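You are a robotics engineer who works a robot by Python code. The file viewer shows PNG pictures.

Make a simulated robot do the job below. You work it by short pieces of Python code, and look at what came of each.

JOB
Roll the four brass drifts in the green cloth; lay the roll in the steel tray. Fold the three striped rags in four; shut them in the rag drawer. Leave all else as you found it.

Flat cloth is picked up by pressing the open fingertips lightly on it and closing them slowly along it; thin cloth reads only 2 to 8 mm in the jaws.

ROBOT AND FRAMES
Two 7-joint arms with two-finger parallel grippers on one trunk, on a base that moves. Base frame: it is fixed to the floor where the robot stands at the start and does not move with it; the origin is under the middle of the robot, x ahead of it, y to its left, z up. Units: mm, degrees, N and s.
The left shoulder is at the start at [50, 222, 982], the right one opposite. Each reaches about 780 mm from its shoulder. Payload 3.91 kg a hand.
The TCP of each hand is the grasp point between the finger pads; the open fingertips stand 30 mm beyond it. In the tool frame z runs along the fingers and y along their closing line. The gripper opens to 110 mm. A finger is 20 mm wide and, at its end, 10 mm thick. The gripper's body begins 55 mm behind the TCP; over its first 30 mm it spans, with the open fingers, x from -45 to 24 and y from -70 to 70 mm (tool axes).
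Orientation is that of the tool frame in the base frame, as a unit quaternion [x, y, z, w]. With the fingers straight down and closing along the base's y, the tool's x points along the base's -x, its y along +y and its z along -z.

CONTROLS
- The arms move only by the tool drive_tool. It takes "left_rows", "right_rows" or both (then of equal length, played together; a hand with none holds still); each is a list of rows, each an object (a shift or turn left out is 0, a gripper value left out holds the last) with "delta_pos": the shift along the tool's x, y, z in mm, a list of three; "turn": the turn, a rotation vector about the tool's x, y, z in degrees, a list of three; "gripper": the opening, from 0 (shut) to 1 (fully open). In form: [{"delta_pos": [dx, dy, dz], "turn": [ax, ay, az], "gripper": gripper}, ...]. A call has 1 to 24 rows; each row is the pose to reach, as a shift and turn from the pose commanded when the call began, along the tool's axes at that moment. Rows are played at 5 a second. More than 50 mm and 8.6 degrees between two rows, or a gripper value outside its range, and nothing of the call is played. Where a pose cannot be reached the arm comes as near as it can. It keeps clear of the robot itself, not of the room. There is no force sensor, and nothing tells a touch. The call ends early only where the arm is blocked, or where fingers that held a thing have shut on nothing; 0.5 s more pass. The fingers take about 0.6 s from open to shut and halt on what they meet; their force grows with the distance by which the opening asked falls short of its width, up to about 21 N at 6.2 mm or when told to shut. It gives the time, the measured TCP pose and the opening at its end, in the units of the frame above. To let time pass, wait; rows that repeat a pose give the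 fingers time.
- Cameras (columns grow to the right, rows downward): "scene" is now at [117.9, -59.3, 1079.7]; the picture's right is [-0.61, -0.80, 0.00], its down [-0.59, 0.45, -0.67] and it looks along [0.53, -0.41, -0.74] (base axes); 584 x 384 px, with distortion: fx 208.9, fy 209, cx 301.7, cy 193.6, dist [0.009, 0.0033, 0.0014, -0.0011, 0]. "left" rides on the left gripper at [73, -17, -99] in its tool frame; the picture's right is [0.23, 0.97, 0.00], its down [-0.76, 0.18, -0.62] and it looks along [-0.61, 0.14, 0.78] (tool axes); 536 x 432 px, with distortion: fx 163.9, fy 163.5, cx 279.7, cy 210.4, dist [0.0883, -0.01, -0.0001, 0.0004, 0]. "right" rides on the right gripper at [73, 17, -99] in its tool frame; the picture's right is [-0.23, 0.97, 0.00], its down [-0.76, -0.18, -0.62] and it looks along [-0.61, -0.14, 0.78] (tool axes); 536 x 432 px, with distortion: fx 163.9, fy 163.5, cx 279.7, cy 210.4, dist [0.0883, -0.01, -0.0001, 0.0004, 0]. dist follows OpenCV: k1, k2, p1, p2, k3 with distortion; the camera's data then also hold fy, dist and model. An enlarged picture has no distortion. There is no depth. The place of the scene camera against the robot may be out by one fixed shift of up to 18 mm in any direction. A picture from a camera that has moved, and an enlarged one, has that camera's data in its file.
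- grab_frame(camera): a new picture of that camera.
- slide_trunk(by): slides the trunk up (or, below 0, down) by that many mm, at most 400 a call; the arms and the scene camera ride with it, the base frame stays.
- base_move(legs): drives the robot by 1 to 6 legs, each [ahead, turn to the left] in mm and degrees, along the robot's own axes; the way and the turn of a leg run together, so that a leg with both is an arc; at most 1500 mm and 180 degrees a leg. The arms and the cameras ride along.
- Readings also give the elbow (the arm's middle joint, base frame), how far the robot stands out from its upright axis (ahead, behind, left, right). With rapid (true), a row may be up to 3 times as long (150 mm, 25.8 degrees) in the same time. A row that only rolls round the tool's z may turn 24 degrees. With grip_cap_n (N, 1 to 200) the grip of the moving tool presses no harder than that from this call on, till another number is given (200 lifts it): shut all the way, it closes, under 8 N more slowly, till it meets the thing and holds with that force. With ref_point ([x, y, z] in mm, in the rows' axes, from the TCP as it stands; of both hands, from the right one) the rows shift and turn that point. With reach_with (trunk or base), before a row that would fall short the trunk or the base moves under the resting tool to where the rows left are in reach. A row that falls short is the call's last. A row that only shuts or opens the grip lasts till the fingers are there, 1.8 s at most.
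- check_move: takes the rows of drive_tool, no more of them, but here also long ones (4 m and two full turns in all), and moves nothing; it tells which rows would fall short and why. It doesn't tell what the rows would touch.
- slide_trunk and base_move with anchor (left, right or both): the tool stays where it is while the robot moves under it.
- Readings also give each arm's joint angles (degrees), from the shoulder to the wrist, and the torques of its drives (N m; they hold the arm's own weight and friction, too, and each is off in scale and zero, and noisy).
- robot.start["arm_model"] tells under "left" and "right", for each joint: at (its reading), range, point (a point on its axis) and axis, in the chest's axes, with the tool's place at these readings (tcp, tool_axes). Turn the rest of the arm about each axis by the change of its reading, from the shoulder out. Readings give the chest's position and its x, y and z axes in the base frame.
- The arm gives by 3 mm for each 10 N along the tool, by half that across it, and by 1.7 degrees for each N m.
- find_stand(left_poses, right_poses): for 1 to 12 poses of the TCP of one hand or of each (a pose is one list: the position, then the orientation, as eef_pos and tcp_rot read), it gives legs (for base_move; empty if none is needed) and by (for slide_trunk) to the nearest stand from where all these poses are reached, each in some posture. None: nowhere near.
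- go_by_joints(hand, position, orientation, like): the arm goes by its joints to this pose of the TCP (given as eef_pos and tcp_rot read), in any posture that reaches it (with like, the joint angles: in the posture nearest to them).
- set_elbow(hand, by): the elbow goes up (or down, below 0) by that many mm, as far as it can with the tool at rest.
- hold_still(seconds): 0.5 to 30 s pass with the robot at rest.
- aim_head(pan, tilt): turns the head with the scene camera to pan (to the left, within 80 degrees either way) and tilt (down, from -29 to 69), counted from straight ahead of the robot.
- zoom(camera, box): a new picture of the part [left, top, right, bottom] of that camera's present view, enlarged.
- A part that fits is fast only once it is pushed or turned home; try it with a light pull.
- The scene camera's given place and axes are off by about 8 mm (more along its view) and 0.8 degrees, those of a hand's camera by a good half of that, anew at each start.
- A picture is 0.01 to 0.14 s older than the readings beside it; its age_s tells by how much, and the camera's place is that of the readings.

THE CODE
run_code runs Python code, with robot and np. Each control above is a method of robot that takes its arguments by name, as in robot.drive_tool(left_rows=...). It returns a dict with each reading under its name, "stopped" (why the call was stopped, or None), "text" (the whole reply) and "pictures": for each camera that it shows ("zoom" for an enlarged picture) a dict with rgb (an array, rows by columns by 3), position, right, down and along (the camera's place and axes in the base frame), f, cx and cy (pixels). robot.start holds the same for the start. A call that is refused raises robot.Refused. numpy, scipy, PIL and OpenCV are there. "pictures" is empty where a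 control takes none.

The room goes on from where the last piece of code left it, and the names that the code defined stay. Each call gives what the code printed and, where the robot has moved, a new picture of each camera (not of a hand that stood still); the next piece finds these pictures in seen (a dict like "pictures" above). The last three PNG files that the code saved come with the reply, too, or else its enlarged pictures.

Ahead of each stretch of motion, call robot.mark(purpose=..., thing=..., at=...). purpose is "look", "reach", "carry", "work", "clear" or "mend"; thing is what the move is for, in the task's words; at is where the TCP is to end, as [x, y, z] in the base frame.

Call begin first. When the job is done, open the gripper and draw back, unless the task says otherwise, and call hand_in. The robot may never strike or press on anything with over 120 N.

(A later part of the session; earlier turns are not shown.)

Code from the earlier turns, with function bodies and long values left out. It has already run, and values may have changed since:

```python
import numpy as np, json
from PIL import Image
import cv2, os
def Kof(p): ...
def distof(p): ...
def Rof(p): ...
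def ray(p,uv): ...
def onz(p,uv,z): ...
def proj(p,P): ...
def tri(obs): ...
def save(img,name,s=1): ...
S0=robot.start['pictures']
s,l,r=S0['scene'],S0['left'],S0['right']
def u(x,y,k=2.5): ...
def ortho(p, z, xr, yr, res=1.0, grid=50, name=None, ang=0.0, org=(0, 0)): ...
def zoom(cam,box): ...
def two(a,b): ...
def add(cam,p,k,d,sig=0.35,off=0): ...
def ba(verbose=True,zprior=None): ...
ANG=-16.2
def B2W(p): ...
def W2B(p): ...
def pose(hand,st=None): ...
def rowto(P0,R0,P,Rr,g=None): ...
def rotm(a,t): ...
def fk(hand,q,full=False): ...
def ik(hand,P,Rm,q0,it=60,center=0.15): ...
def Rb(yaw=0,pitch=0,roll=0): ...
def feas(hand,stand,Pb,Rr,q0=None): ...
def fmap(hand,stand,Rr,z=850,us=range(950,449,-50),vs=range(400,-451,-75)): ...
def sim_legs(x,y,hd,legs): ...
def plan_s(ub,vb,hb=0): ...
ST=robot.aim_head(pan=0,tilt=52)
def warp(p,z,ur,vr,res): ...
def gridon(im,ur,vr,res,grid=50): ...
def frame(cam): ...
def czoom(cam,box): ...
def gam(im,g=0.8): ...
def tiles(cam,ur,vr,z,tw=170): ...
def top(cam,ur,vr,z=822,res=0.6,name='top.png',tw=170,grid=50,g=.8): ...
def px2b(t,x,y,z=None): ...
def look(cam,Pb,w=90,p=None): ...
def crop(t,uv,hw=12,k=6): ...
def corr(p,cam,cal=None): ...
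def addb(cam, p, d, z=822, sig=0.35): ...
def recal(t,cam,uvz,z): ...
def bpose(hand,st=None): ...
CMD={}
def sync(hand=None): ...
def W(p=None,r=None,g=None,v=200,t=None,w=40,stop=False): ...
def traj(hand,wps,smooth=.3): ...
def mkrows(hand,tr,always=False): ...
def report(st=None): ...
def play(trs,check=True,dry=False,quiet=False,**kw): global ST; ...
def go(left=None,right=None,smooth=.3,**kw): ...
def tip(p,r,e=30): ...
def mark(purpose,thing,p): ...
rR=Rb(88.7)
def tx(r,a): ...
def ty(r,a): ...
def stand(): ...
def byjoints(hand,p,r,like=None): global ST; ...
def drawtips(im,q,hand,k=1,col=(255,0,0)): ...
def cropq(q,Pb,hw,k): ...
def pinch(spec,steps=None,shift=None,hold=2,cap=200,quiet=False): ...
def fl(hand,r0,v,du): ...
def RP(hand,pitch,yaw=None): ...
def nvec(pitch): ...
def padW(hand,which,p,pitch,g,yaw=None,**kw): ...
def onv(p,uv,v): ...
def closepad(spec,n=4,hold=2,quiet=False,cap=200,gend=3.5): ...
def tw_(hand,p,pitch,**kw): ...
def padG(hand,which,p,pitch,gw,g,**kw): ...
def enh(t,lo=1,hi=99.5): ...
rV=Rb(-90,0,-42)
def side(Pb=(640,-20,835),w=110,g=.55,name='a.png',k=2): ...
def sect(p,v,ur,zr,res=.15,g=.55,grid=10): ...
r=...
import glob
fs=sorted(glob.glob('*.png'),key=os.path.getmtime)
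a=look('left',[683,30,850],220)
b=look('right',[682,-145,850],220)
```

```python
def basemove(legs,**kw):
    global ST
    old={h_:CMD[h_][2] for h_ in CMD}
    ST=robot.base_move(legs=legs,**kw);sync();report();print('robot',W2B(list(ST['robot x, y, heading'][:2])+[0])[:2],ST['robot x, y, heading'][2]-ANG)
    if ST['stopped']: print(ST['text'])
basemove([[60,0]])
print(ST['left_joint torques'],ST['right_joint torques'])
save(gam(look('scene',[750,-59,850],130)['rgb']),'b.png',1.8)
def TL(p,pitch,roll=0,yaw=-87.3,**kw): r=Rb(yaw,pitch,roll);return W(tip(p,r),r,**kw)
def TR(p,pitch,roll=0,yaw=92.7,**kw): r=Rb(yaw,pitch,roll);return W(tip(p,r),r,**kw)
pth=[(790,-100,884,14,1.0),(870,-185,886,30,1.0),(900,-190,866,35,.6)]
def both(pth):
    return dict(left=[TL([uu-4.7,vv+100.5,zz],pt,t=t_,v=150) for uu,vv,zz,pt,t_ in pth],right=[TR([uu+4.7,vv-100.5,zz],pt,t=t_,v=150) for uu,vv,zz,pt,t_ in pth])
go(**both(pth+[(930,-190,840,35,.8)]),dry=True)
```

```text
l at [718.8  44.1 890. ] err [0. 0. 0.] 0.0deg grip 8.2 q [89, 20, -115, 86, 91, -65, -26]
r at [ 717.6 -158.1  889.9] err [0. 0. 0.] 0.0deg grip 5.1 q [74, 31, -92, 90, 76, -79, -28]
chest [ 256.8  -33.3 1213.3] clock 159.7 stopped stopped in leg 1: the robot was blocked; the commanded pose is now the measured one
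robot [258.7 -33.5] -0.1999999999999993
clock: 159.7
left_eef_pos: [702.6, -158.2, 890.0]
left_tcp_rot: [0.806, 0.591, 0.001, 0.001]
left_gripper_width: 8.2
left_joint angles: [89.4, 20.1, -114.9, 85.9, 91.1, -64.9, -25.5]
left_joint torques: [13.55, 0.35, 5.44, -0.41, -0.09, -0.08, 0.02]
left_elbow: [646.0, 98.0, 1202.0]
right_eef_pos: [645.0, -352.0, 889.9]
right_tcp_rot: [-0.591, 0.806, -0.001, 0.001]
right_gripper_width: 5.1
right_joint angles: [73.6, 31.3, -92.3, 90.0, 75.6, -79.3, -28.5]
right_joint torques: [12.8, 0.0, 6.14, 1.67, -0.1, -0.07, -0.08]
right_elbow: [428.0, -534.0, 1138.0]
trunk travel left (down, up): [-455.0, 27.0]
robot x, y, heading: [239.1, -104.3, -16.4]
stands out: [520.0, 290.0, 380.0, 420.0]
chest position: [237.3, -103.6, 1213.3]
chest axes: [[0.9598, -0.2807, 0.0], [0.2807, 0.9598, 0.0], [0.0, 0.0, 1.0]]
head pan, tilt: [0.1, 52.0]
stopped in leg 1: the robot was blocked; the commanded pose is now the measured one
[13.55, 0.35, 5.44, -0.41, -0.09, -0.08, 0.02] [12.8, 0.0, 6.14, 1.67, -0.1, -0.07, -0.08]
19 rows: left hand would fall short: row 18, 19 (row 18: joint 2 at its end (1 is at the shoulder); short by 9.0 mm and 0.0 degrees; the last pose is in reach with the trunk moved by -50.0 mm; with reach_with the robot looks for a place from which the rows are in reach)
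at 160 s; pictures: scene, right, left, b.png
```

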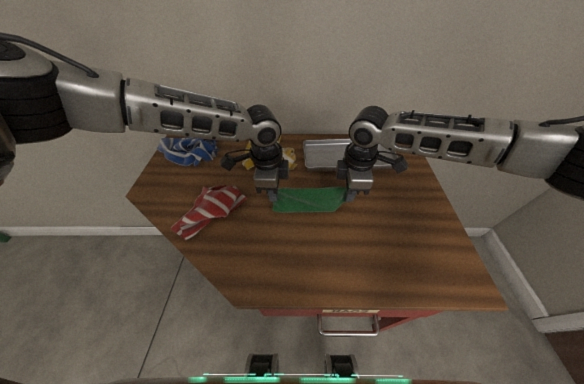

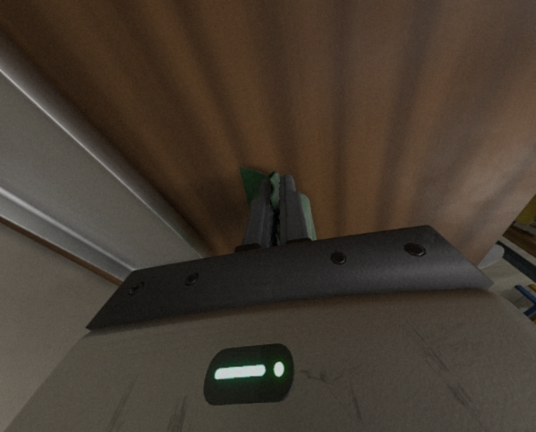

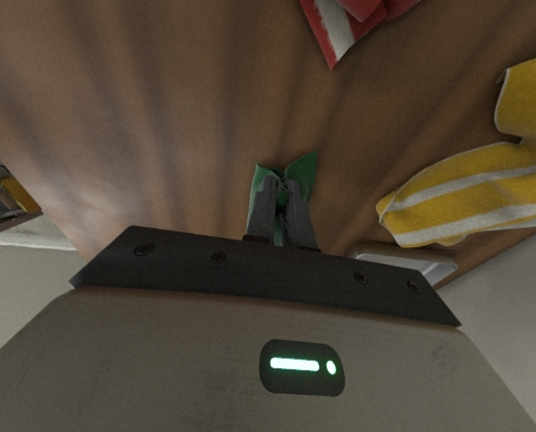

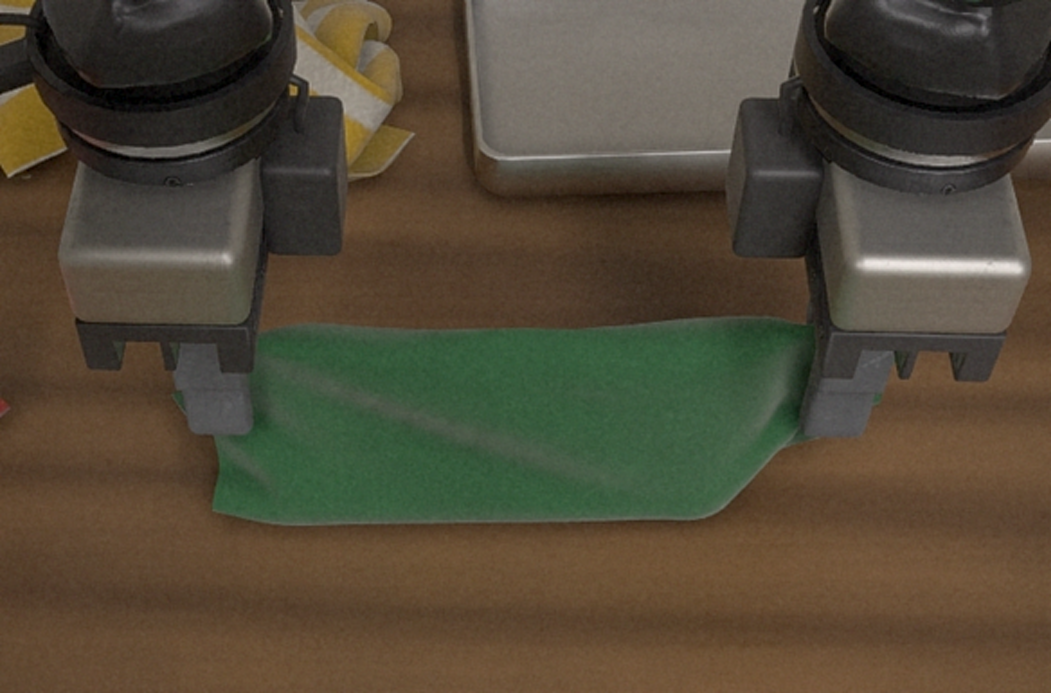

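```python
t3=top('scene',(640,800),(-200,90),z=826,res=.3,name='b.png',tw=110,grid=20)
a=look('left',[712,30,845],170);b=look('right',[712,-140,845],170)
save(gam(two(a,b),.55),'a.png',1.3)
save(gam(zoom('scene',[230,280,410,384])['rgb']),'c.png',1.8)
```

```text
at 160 s; pictures: b.png, a.png, c.png
```

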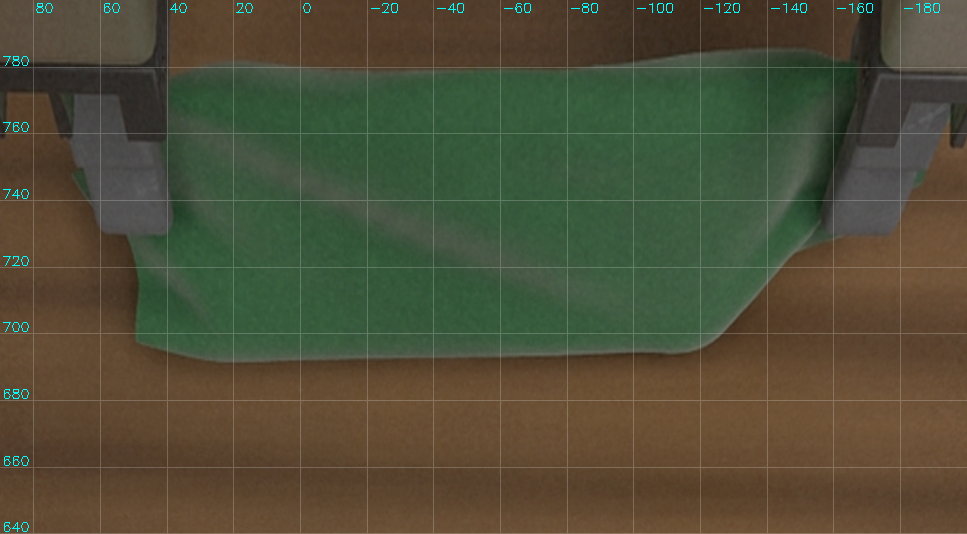

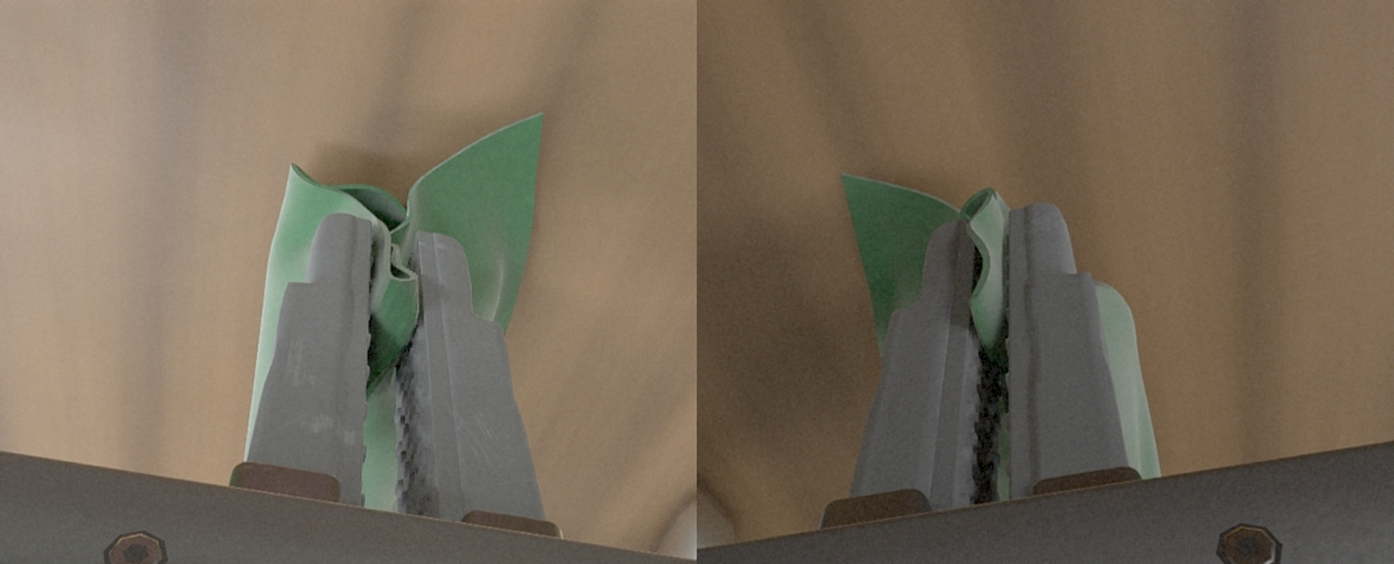

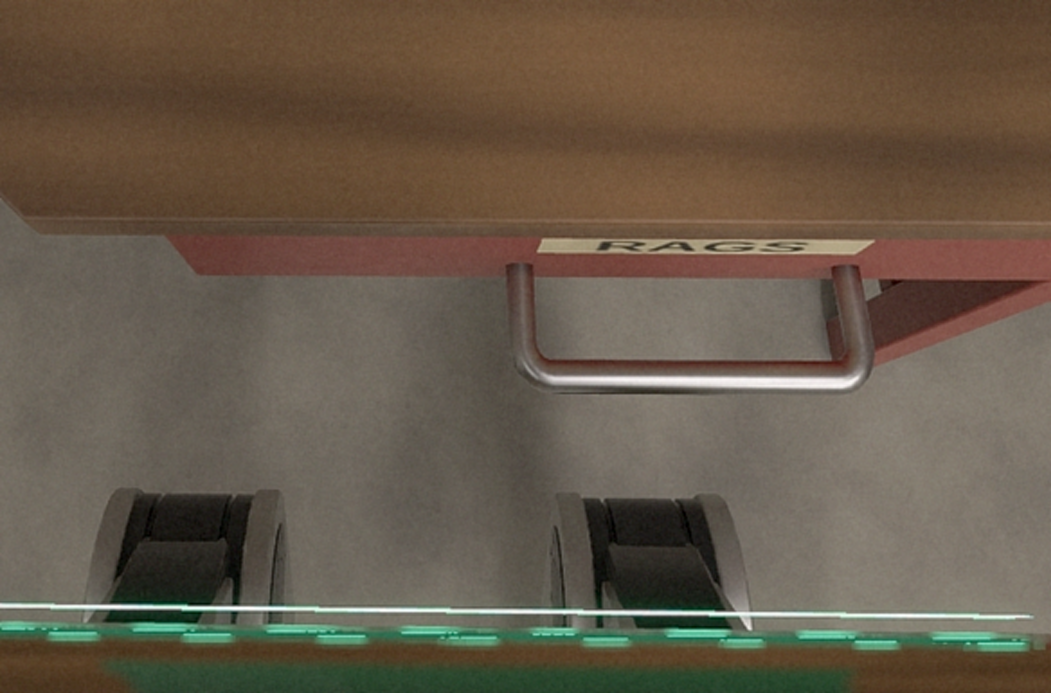

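```python
go(left=[tw_('left',[713,43,880],0,v=25)],right=[tw_('right',[712,-157,880],0,v=25)])
print(ST['left_joint torques'],ST['right_joint torques'])
t3=top('scene',(640,820),(-200,90),z=845,res=.3,name='b.png',tw=110,grid=20)
a=look('left',[712,30,865],170);b=look('right',[712,-140,865],170)
save(gam(two(a,b),.55),'a.png',1.3)
```

```text
l at [713.   43.3 909.8] err [ 0.   0.3 -0.2] 0.2deg grip 8.2 q [92, 21, -114, 89, 92, -67, -24]
r at [ 712.3 -157.   909.5] err [ 0.3 -0.  -0.5] 0.2deg grip 5.1 q [75, 32, -91, 93, 77, -82, -27]
chest [ 257.1  -33.3 1213.3] clock 161.4 stopped None
[14.05, 0.17, 5.89, -0.83, -0.01, -0.28, -0.02] [13.62, 0.7, 6.6, 1.37, -0.13, -0.26, -0.12]
at 161 s; pictures: scene, right, left, b.png, a.png
```

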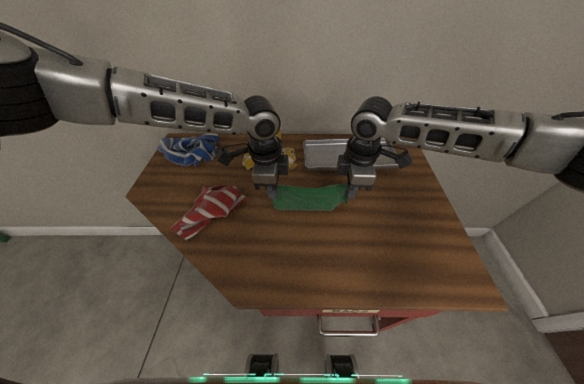

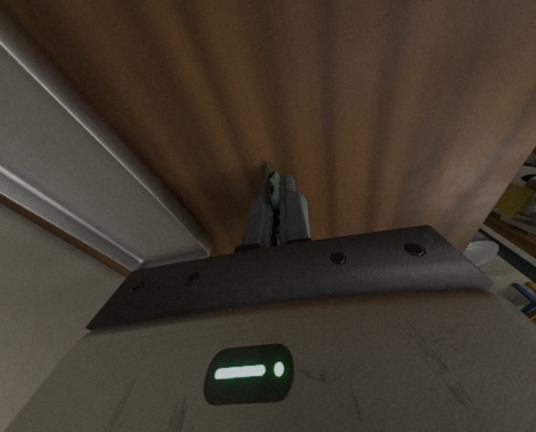

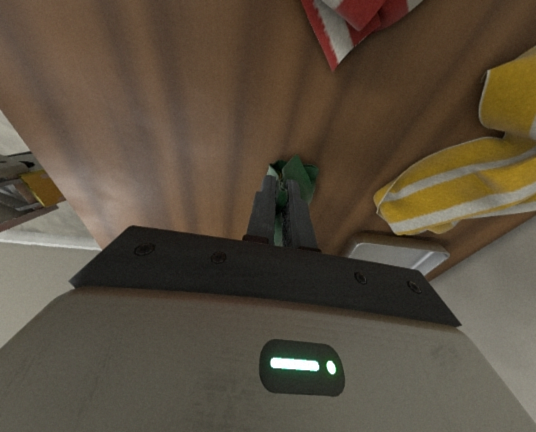

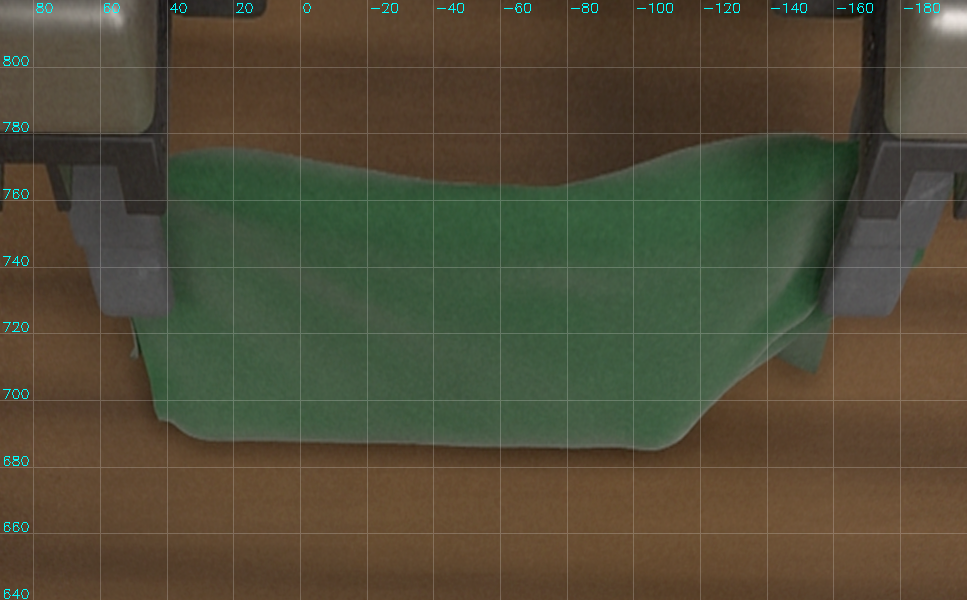

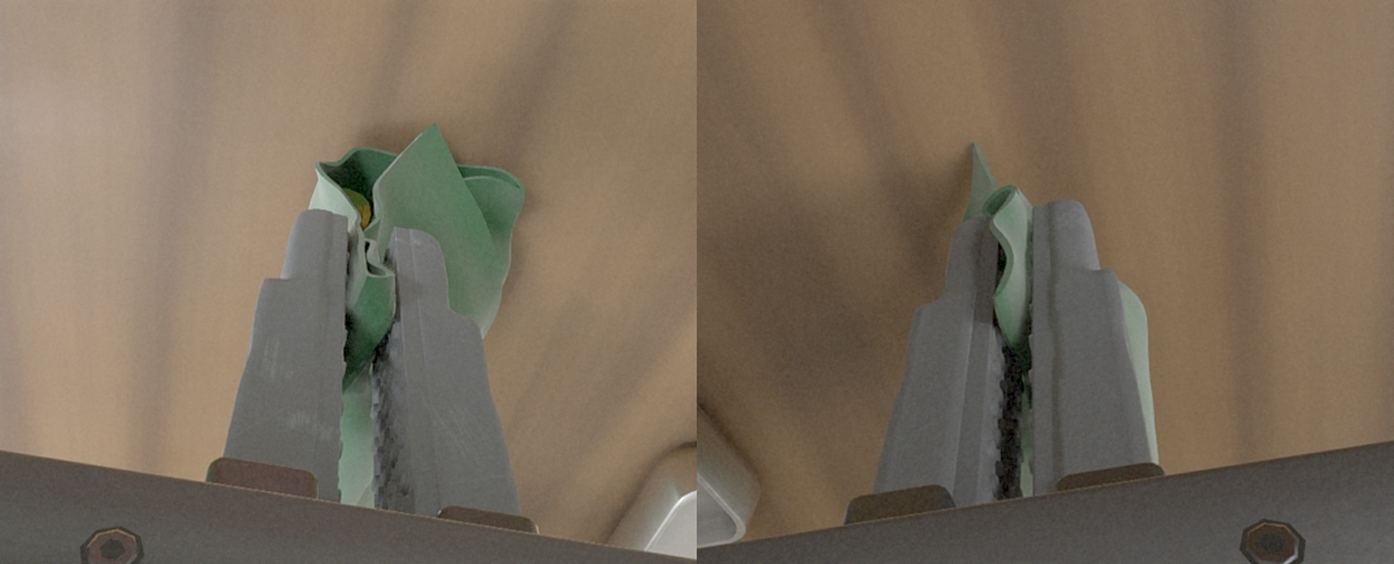

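```python
a=look('left',[725,40,840],80);b=look('right',[715,-150,845],80)
save(gam(a['rgb'],.5),'a.png',2);save(gam(b['rgb'],.5),'b.png',2)
ims=[top('left',(670,790),(-20,80),z=826,res=.2,name=None,tw=110,grid=10,g=.55)['im'],top('right',(670,790),(-190,-90),z=826,res=.2,name=None,tw=110,grid=10,g=.55)['im']]
save(np.hstack(ims),'c.png')
```

```text
at 161 s; pictures: a.png, b.png, c.png
```

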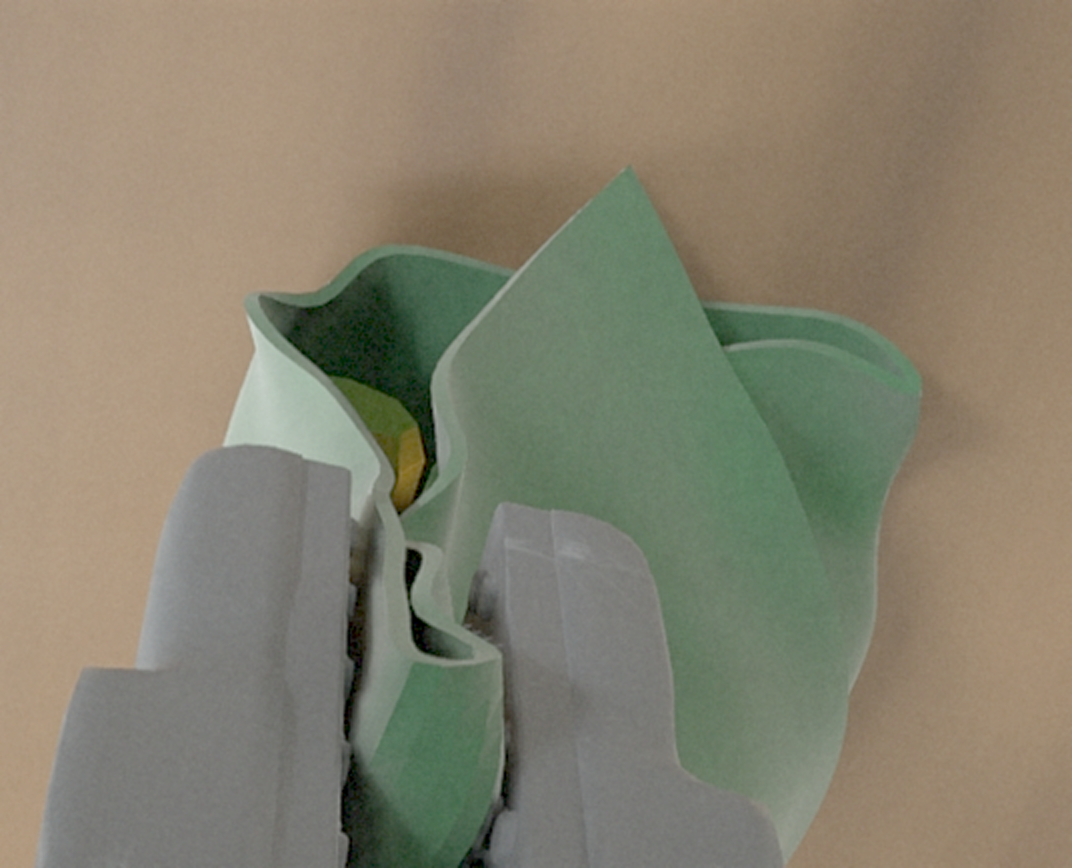

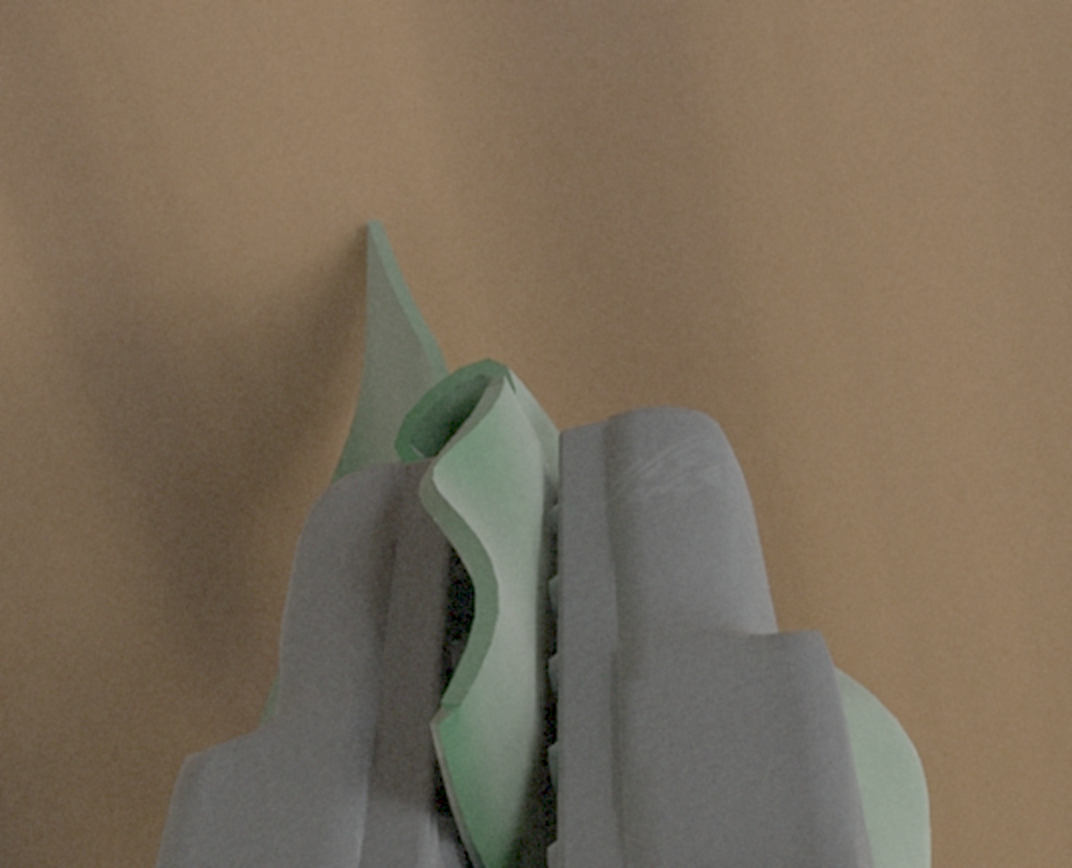

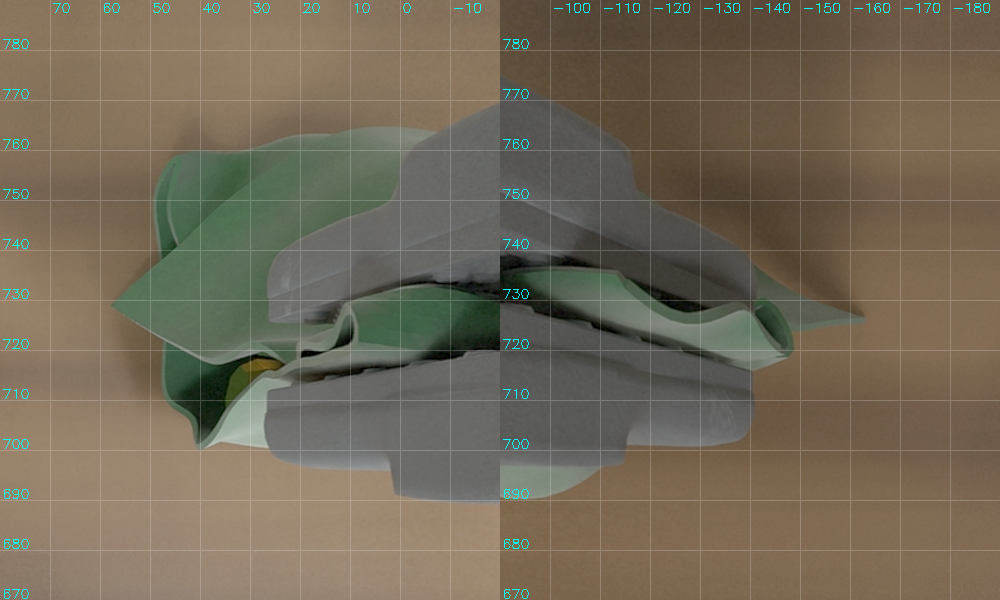

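```python
mark('mend','the roll',tip([712,-160,826],rR))
go(left=[tw_('left',[718,45,862],0,v=30),tw_('left',[712,50,838],0,v=30),tw_('left',[712,52,828],0,v=30,stop=True),W(g=44,t=.6)],
   right=[tw_('right',[718,-157,850],0,v=50),tw_('right',[714,-156,830],0,v=30),tw_('right',[714,-156,825],0,v=10,stop=True),W(g=44,t=.6)],quiet=True)
go(left=[tw_('left',[712,60,880],0,v=100),W([665,140,912],rV,110,v=160)],right=[tw_('right',[714,-160,880],0,v=100),tw_('right',[735,-175,895],0,v=100)])
t3=top('scene',(640,820),(-200,90),z=826,res=.3,name='a.png',tw=110,grid=20)
a=look('left',(725,20,835),110)
save(sect(a,50,(650,810),(800,900),.15),'b.png')
t2=top('right',(640,820),(-200,90),z=826,res=.3,name='c.png',tw=170,grid=20,g=.6)
```

```text
l at [665.4 140.9 912.6] err [0.4 0.9 0.6] 0.3deg grip 110.0 q [74, 61, -100, 102, 119, -45, -71]
r at [ 734.6 -175.   924.9] err [-0.4 -0.  -0.1] 0.3deg grip 44.1 q [77, 33, -90, 89, 79, -83, -32]
chest [ 256.8  -33.3 1213.2] clock 171.6 stopped None
at 172 s; pictures: scene, right, left, a.png, b.png, c.png
```

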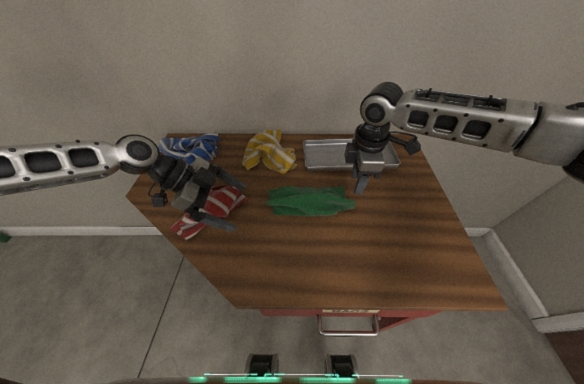

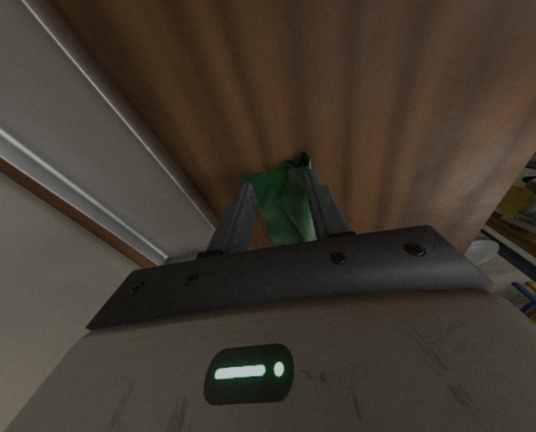

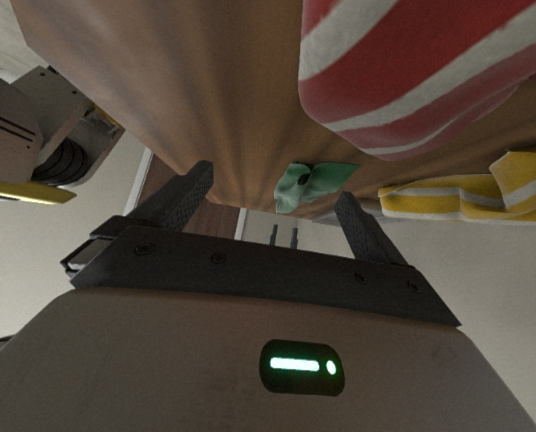

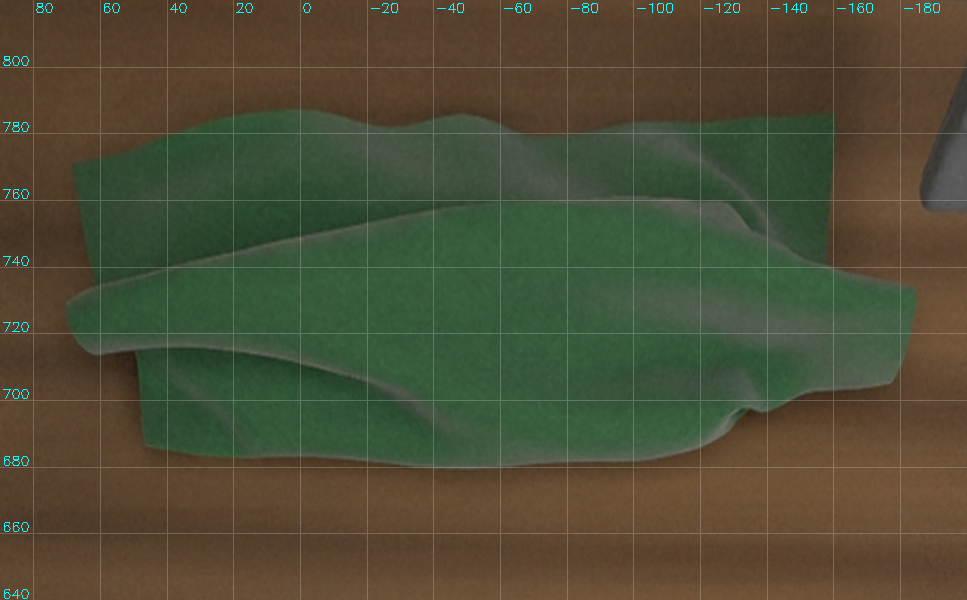

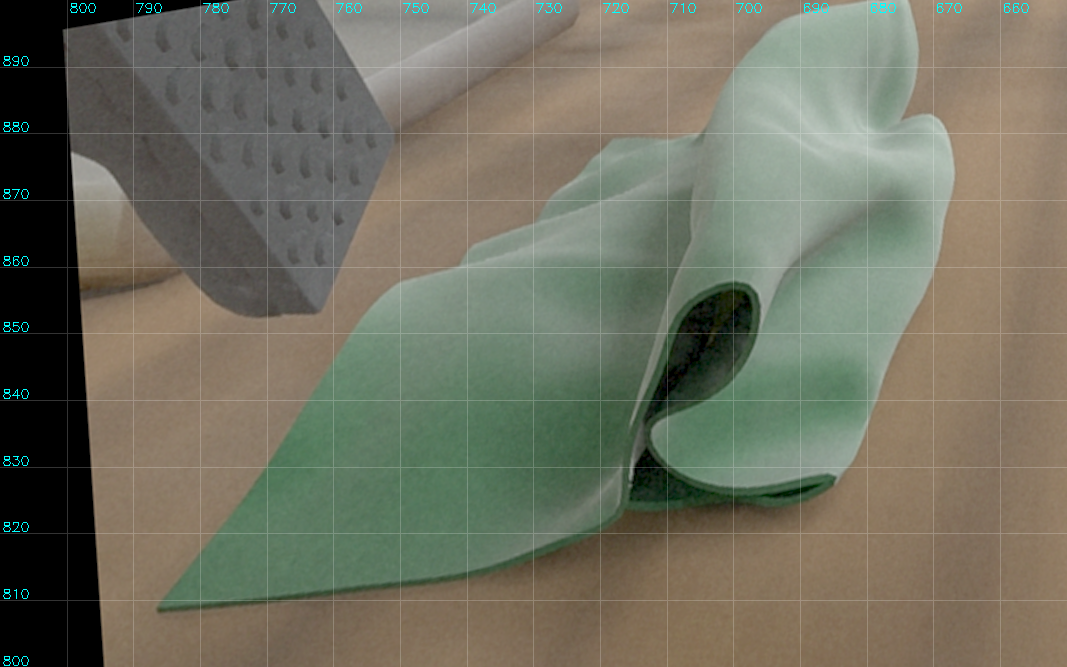

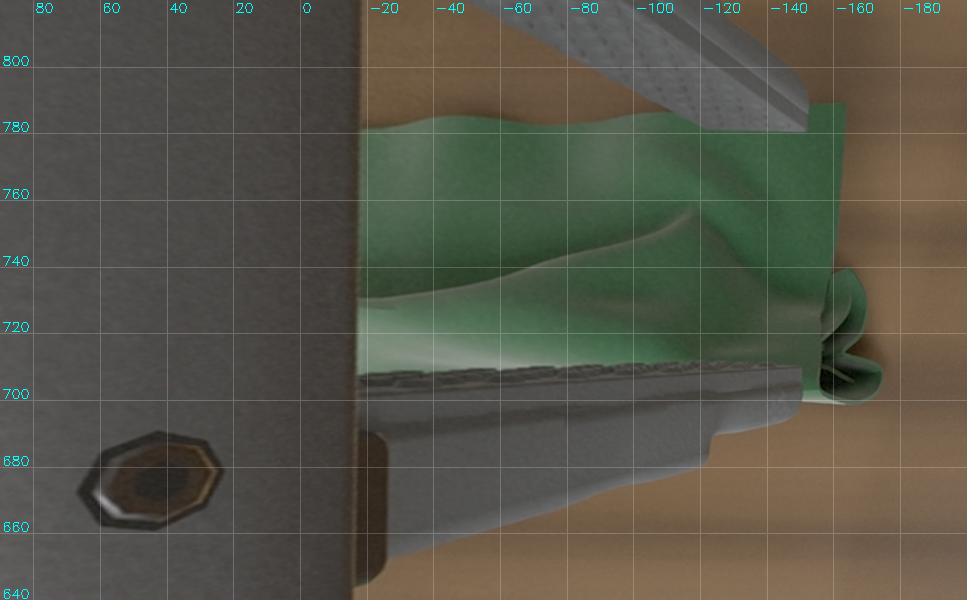

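```python
mark('mend','outer edge of the green cloth',tip([785,-142,821],rR))
go(left=[W([730,90,925],Rb(-91.3,0,-18),50,v=160),padW('left',1,[788,48,850],-5,24,v=120)],
   right=[padW('right',1,[795,-142,850],-5,24,v=100)])
ims=[top('left',(740,820),(0,100),z=820,res=.2,name=None,tw=150,grid=10,g=.6)['im'],top('right',(740,820),(-190,-90),z=820,res=.2,name=None,tw=150,grid=10,g=.6)['im']]
t3=top('scene',(740,820),(-190,100),z=820,res=.29,name=None,tw=110,grid=10)
save(np.vstack([np.hstack(ims),t3['im']]),'b.png')
```

```text
l at [778.3  48.3 881.3] err [-0.3  0.3  0.4] 0.2deg grip 23.8 q [85, 12, -112, 60, 102, -71, -45]
r at [ 785.3 -141.7  881.3] err [-0.3  0.3  0.4] 0.1deg grip 23.0 q [74, 17, -89, 60, 82, -82, -45]
chest [ 256.8  -33.2 1210.9] clock 173.7 stopped None
Traceback (most recent call last):
  File "code75", line 7, in <module>
    save(np.vstack([np.hstack(ims),t3['im']]),'b.png')
         ~~~~~~~~~^^^^^^^^^^^^^^^^^^^^^^^^^^^
ValueError: all the input array dimensions except for the concatenation axis must match exactly, but along dimension 1, the array at index 0 has size 1000 and the array at index 1 has size 1001
at 174 s; pictures: scene, right, left, 616_zoom.png, 617_zoom.png, 619_zoom.png
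```

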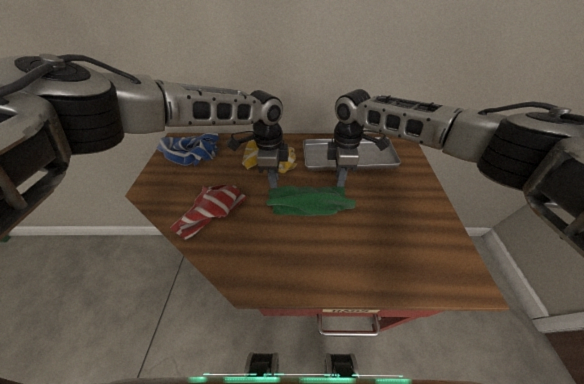

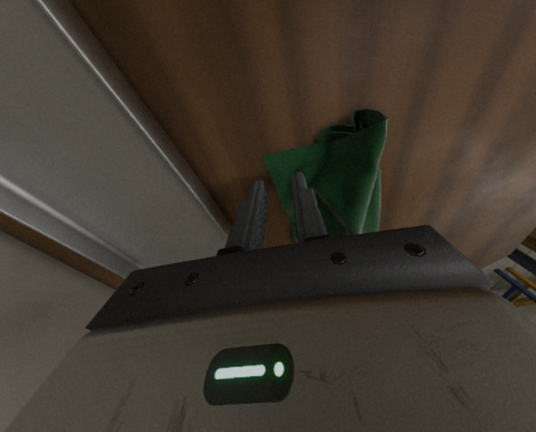

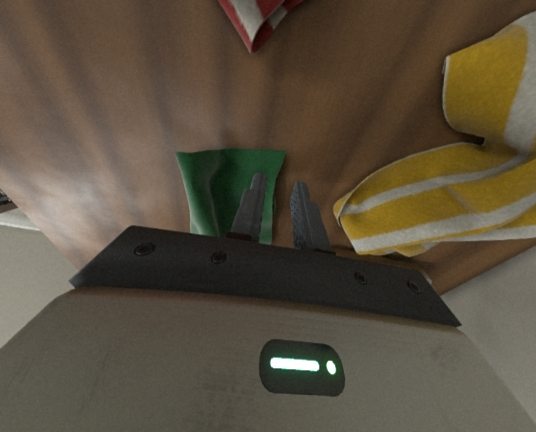

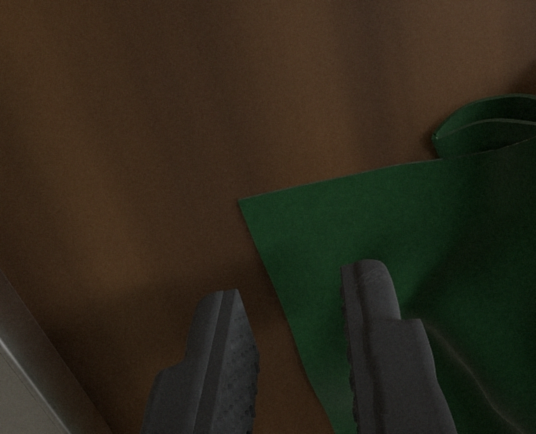

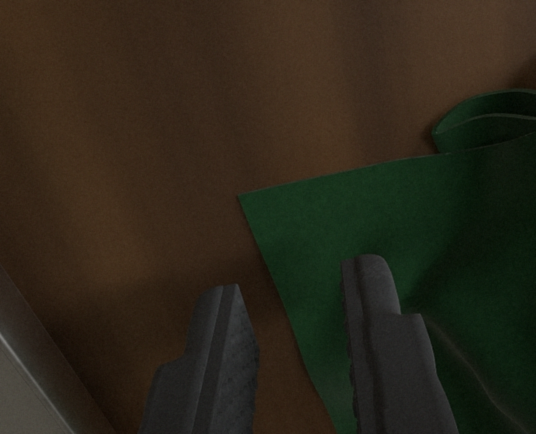

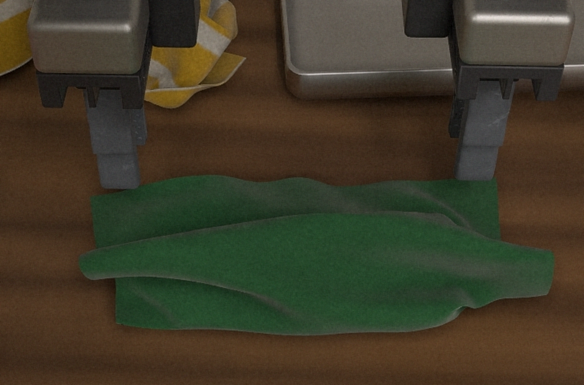

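```python
def vst(L):
    w=max(i.shape[1] for i in L);return np.vstack([np.pad(i,((0,0),(0,w-i.shape[1]),(0,0))) for i in L])
def hst(L):
    h_=max(i.shape[0] for i in L);return np.hstack([np.pad(i,((0,h_-i.shape[0]),(0,0),(0,0))) for i in L])
save(vst([hst(ims),t3['im']]),'b.png')
```

```text
at 174 s; pictures: b.png
```

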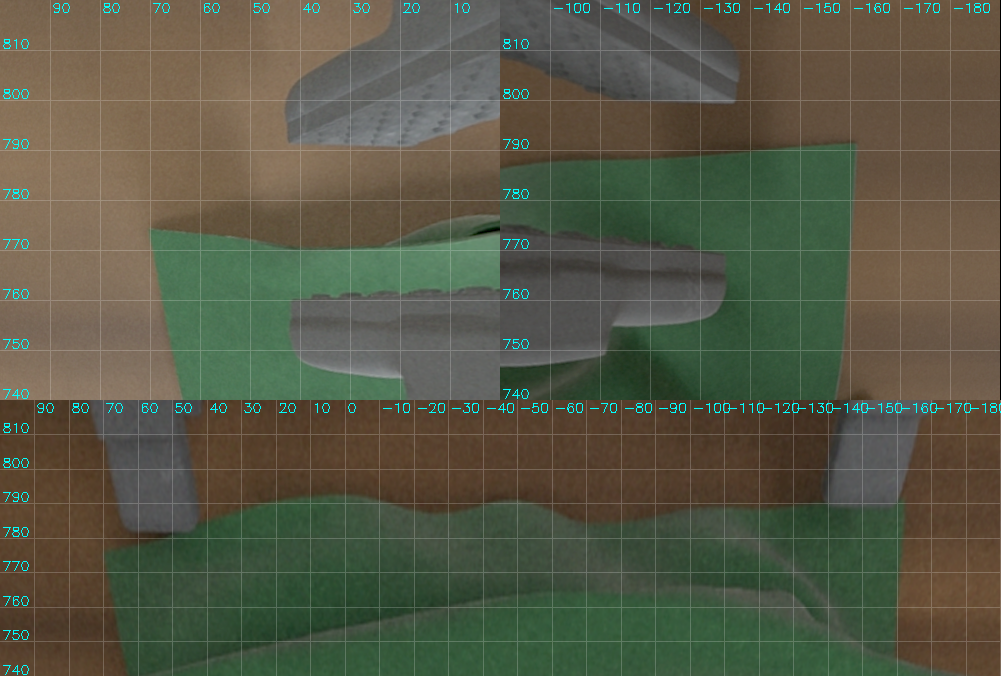

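```python
bl=[779,59,819.3];br=[796,-148,819.3]
go(left=[padW('left',1,np.add(bl,[0,0,10]),-5,24,v=60),padW('left',1,bl,-5,24,v=20)],
   right=[padW('right',1,np.add(br,[0,0,10]),-5,24,v=60),padW('right',1,br,-5,24,v=20)])
closepad({'left':(-1,[bl[0]-22,59,820.3],-5),'right':(-1,[br[0]-22,-148,820.3],-5)},n=5,gend=3)
try: go(left=[tw_('left',[765,57,848],-5,v=40)],right=[tw_('right',[778,-150,848],-5,v=40)])
except RuntimeError as e: sync()
a=look('left',[755,45,840],170);b=look('right',[765,-140,840],170)
save(gam(two(a,b),.55),'a.png',1.3)
```

```text
l at [769.2  59.3 851.6] err [-0.4  0.3  1.4] 0.3deg grip 23.8 q [83, 13, -115, 61, 101, -67, -45]
r at [ 786.4 -148.5  851.8] err [-0.3 -0.5  1.6] 0.1deg grip 22.6 q [71, 16, -90, 56, 81, -79, -48]
chest [ 256.1  -33.4 1213. ] clock 175.3 stopped None
l at [760.5  59.3 851. ] err [-0.6  0.3  0.9] 0.2deg grip 2.0 q [83, 14, -115, 64, 100, -66, -43]
r at [ 778.  -147.4  854. ] err [-0.1  0.6  3.9] 0.3deg grip 2.0 q [71, 18, -90, 60, 80, -79, -46]
chest [ 256.   -33.2 1213. ] clock 176.8 stopped None
l at [768.   57.1 878.2] err [0.3 0.1 0.3] 0.2deg grip 2.0 q [86, 15, -113, 65, 101, -69, -43]
r at [ 780.9 -149.9  878.1] err [0.3 0.1 0.2] 0.2deg grip 2.0 q [74, 19, -90, 62, 82, -81, -45]
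chest [ 256.8  -33.3 1212.8] clock 178.5 stopped None
at 178 s; pictures: scene, right, left, a.png
```

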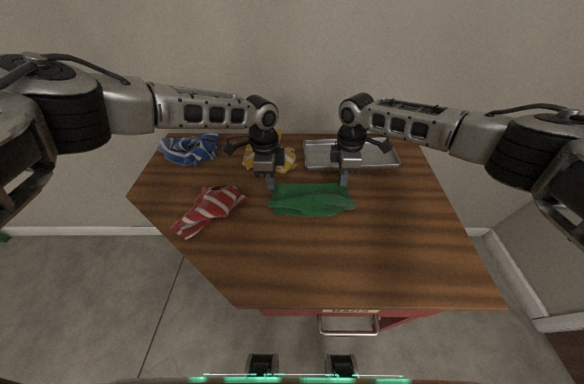

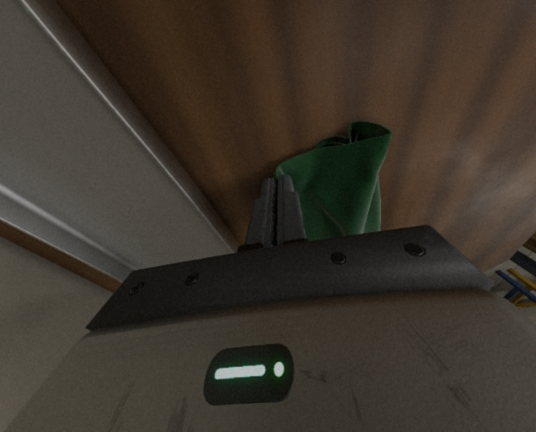

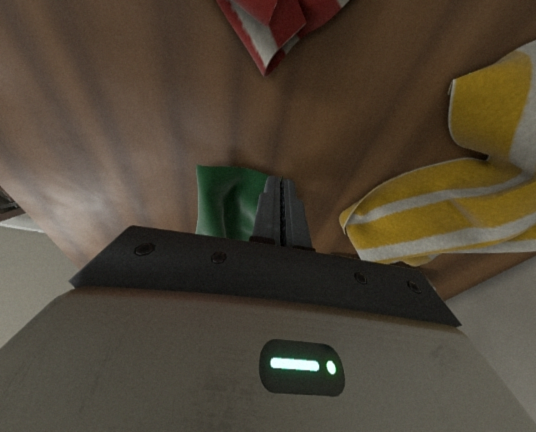

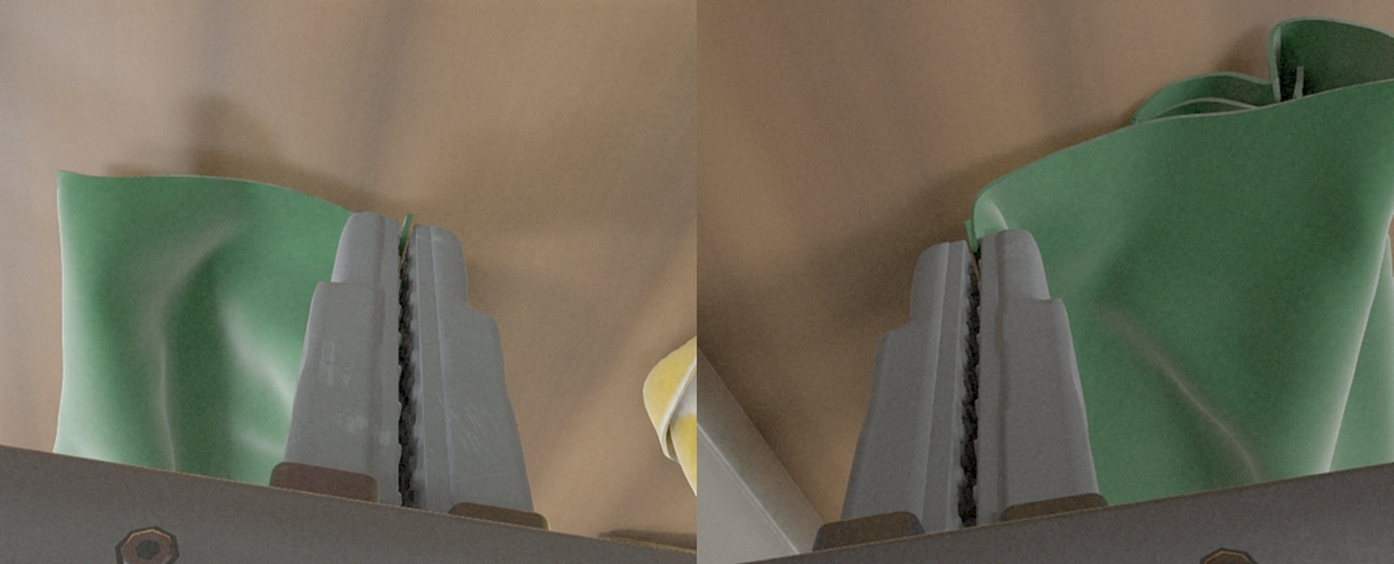

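```python
report()
ps=frame('scene'); pl=frame('left'); pr=frame('right')
save(ps['rgb'],'s.png',2); save(pl['rgb'],'l.png',2); save(pr['rgb'],'r.png',2)
```

```text
l at [768.   57.1 878.2] err [0.3 0.1 0.3] 0.2deg grip 2.0 q [86, 15, -113, 65, 101, -69, -43]
r at [ 780.9 -149.9  878.1] err [0.3 0.1 0.2] 0.2deg grip 2.0 q [74, 19, -90, 62, 82, -81, -45]
chest [ 256.8  -33.3 1212.8] clock 178.5 stopped None
at 178 s; pictures: s.png, l.png, r.png
```

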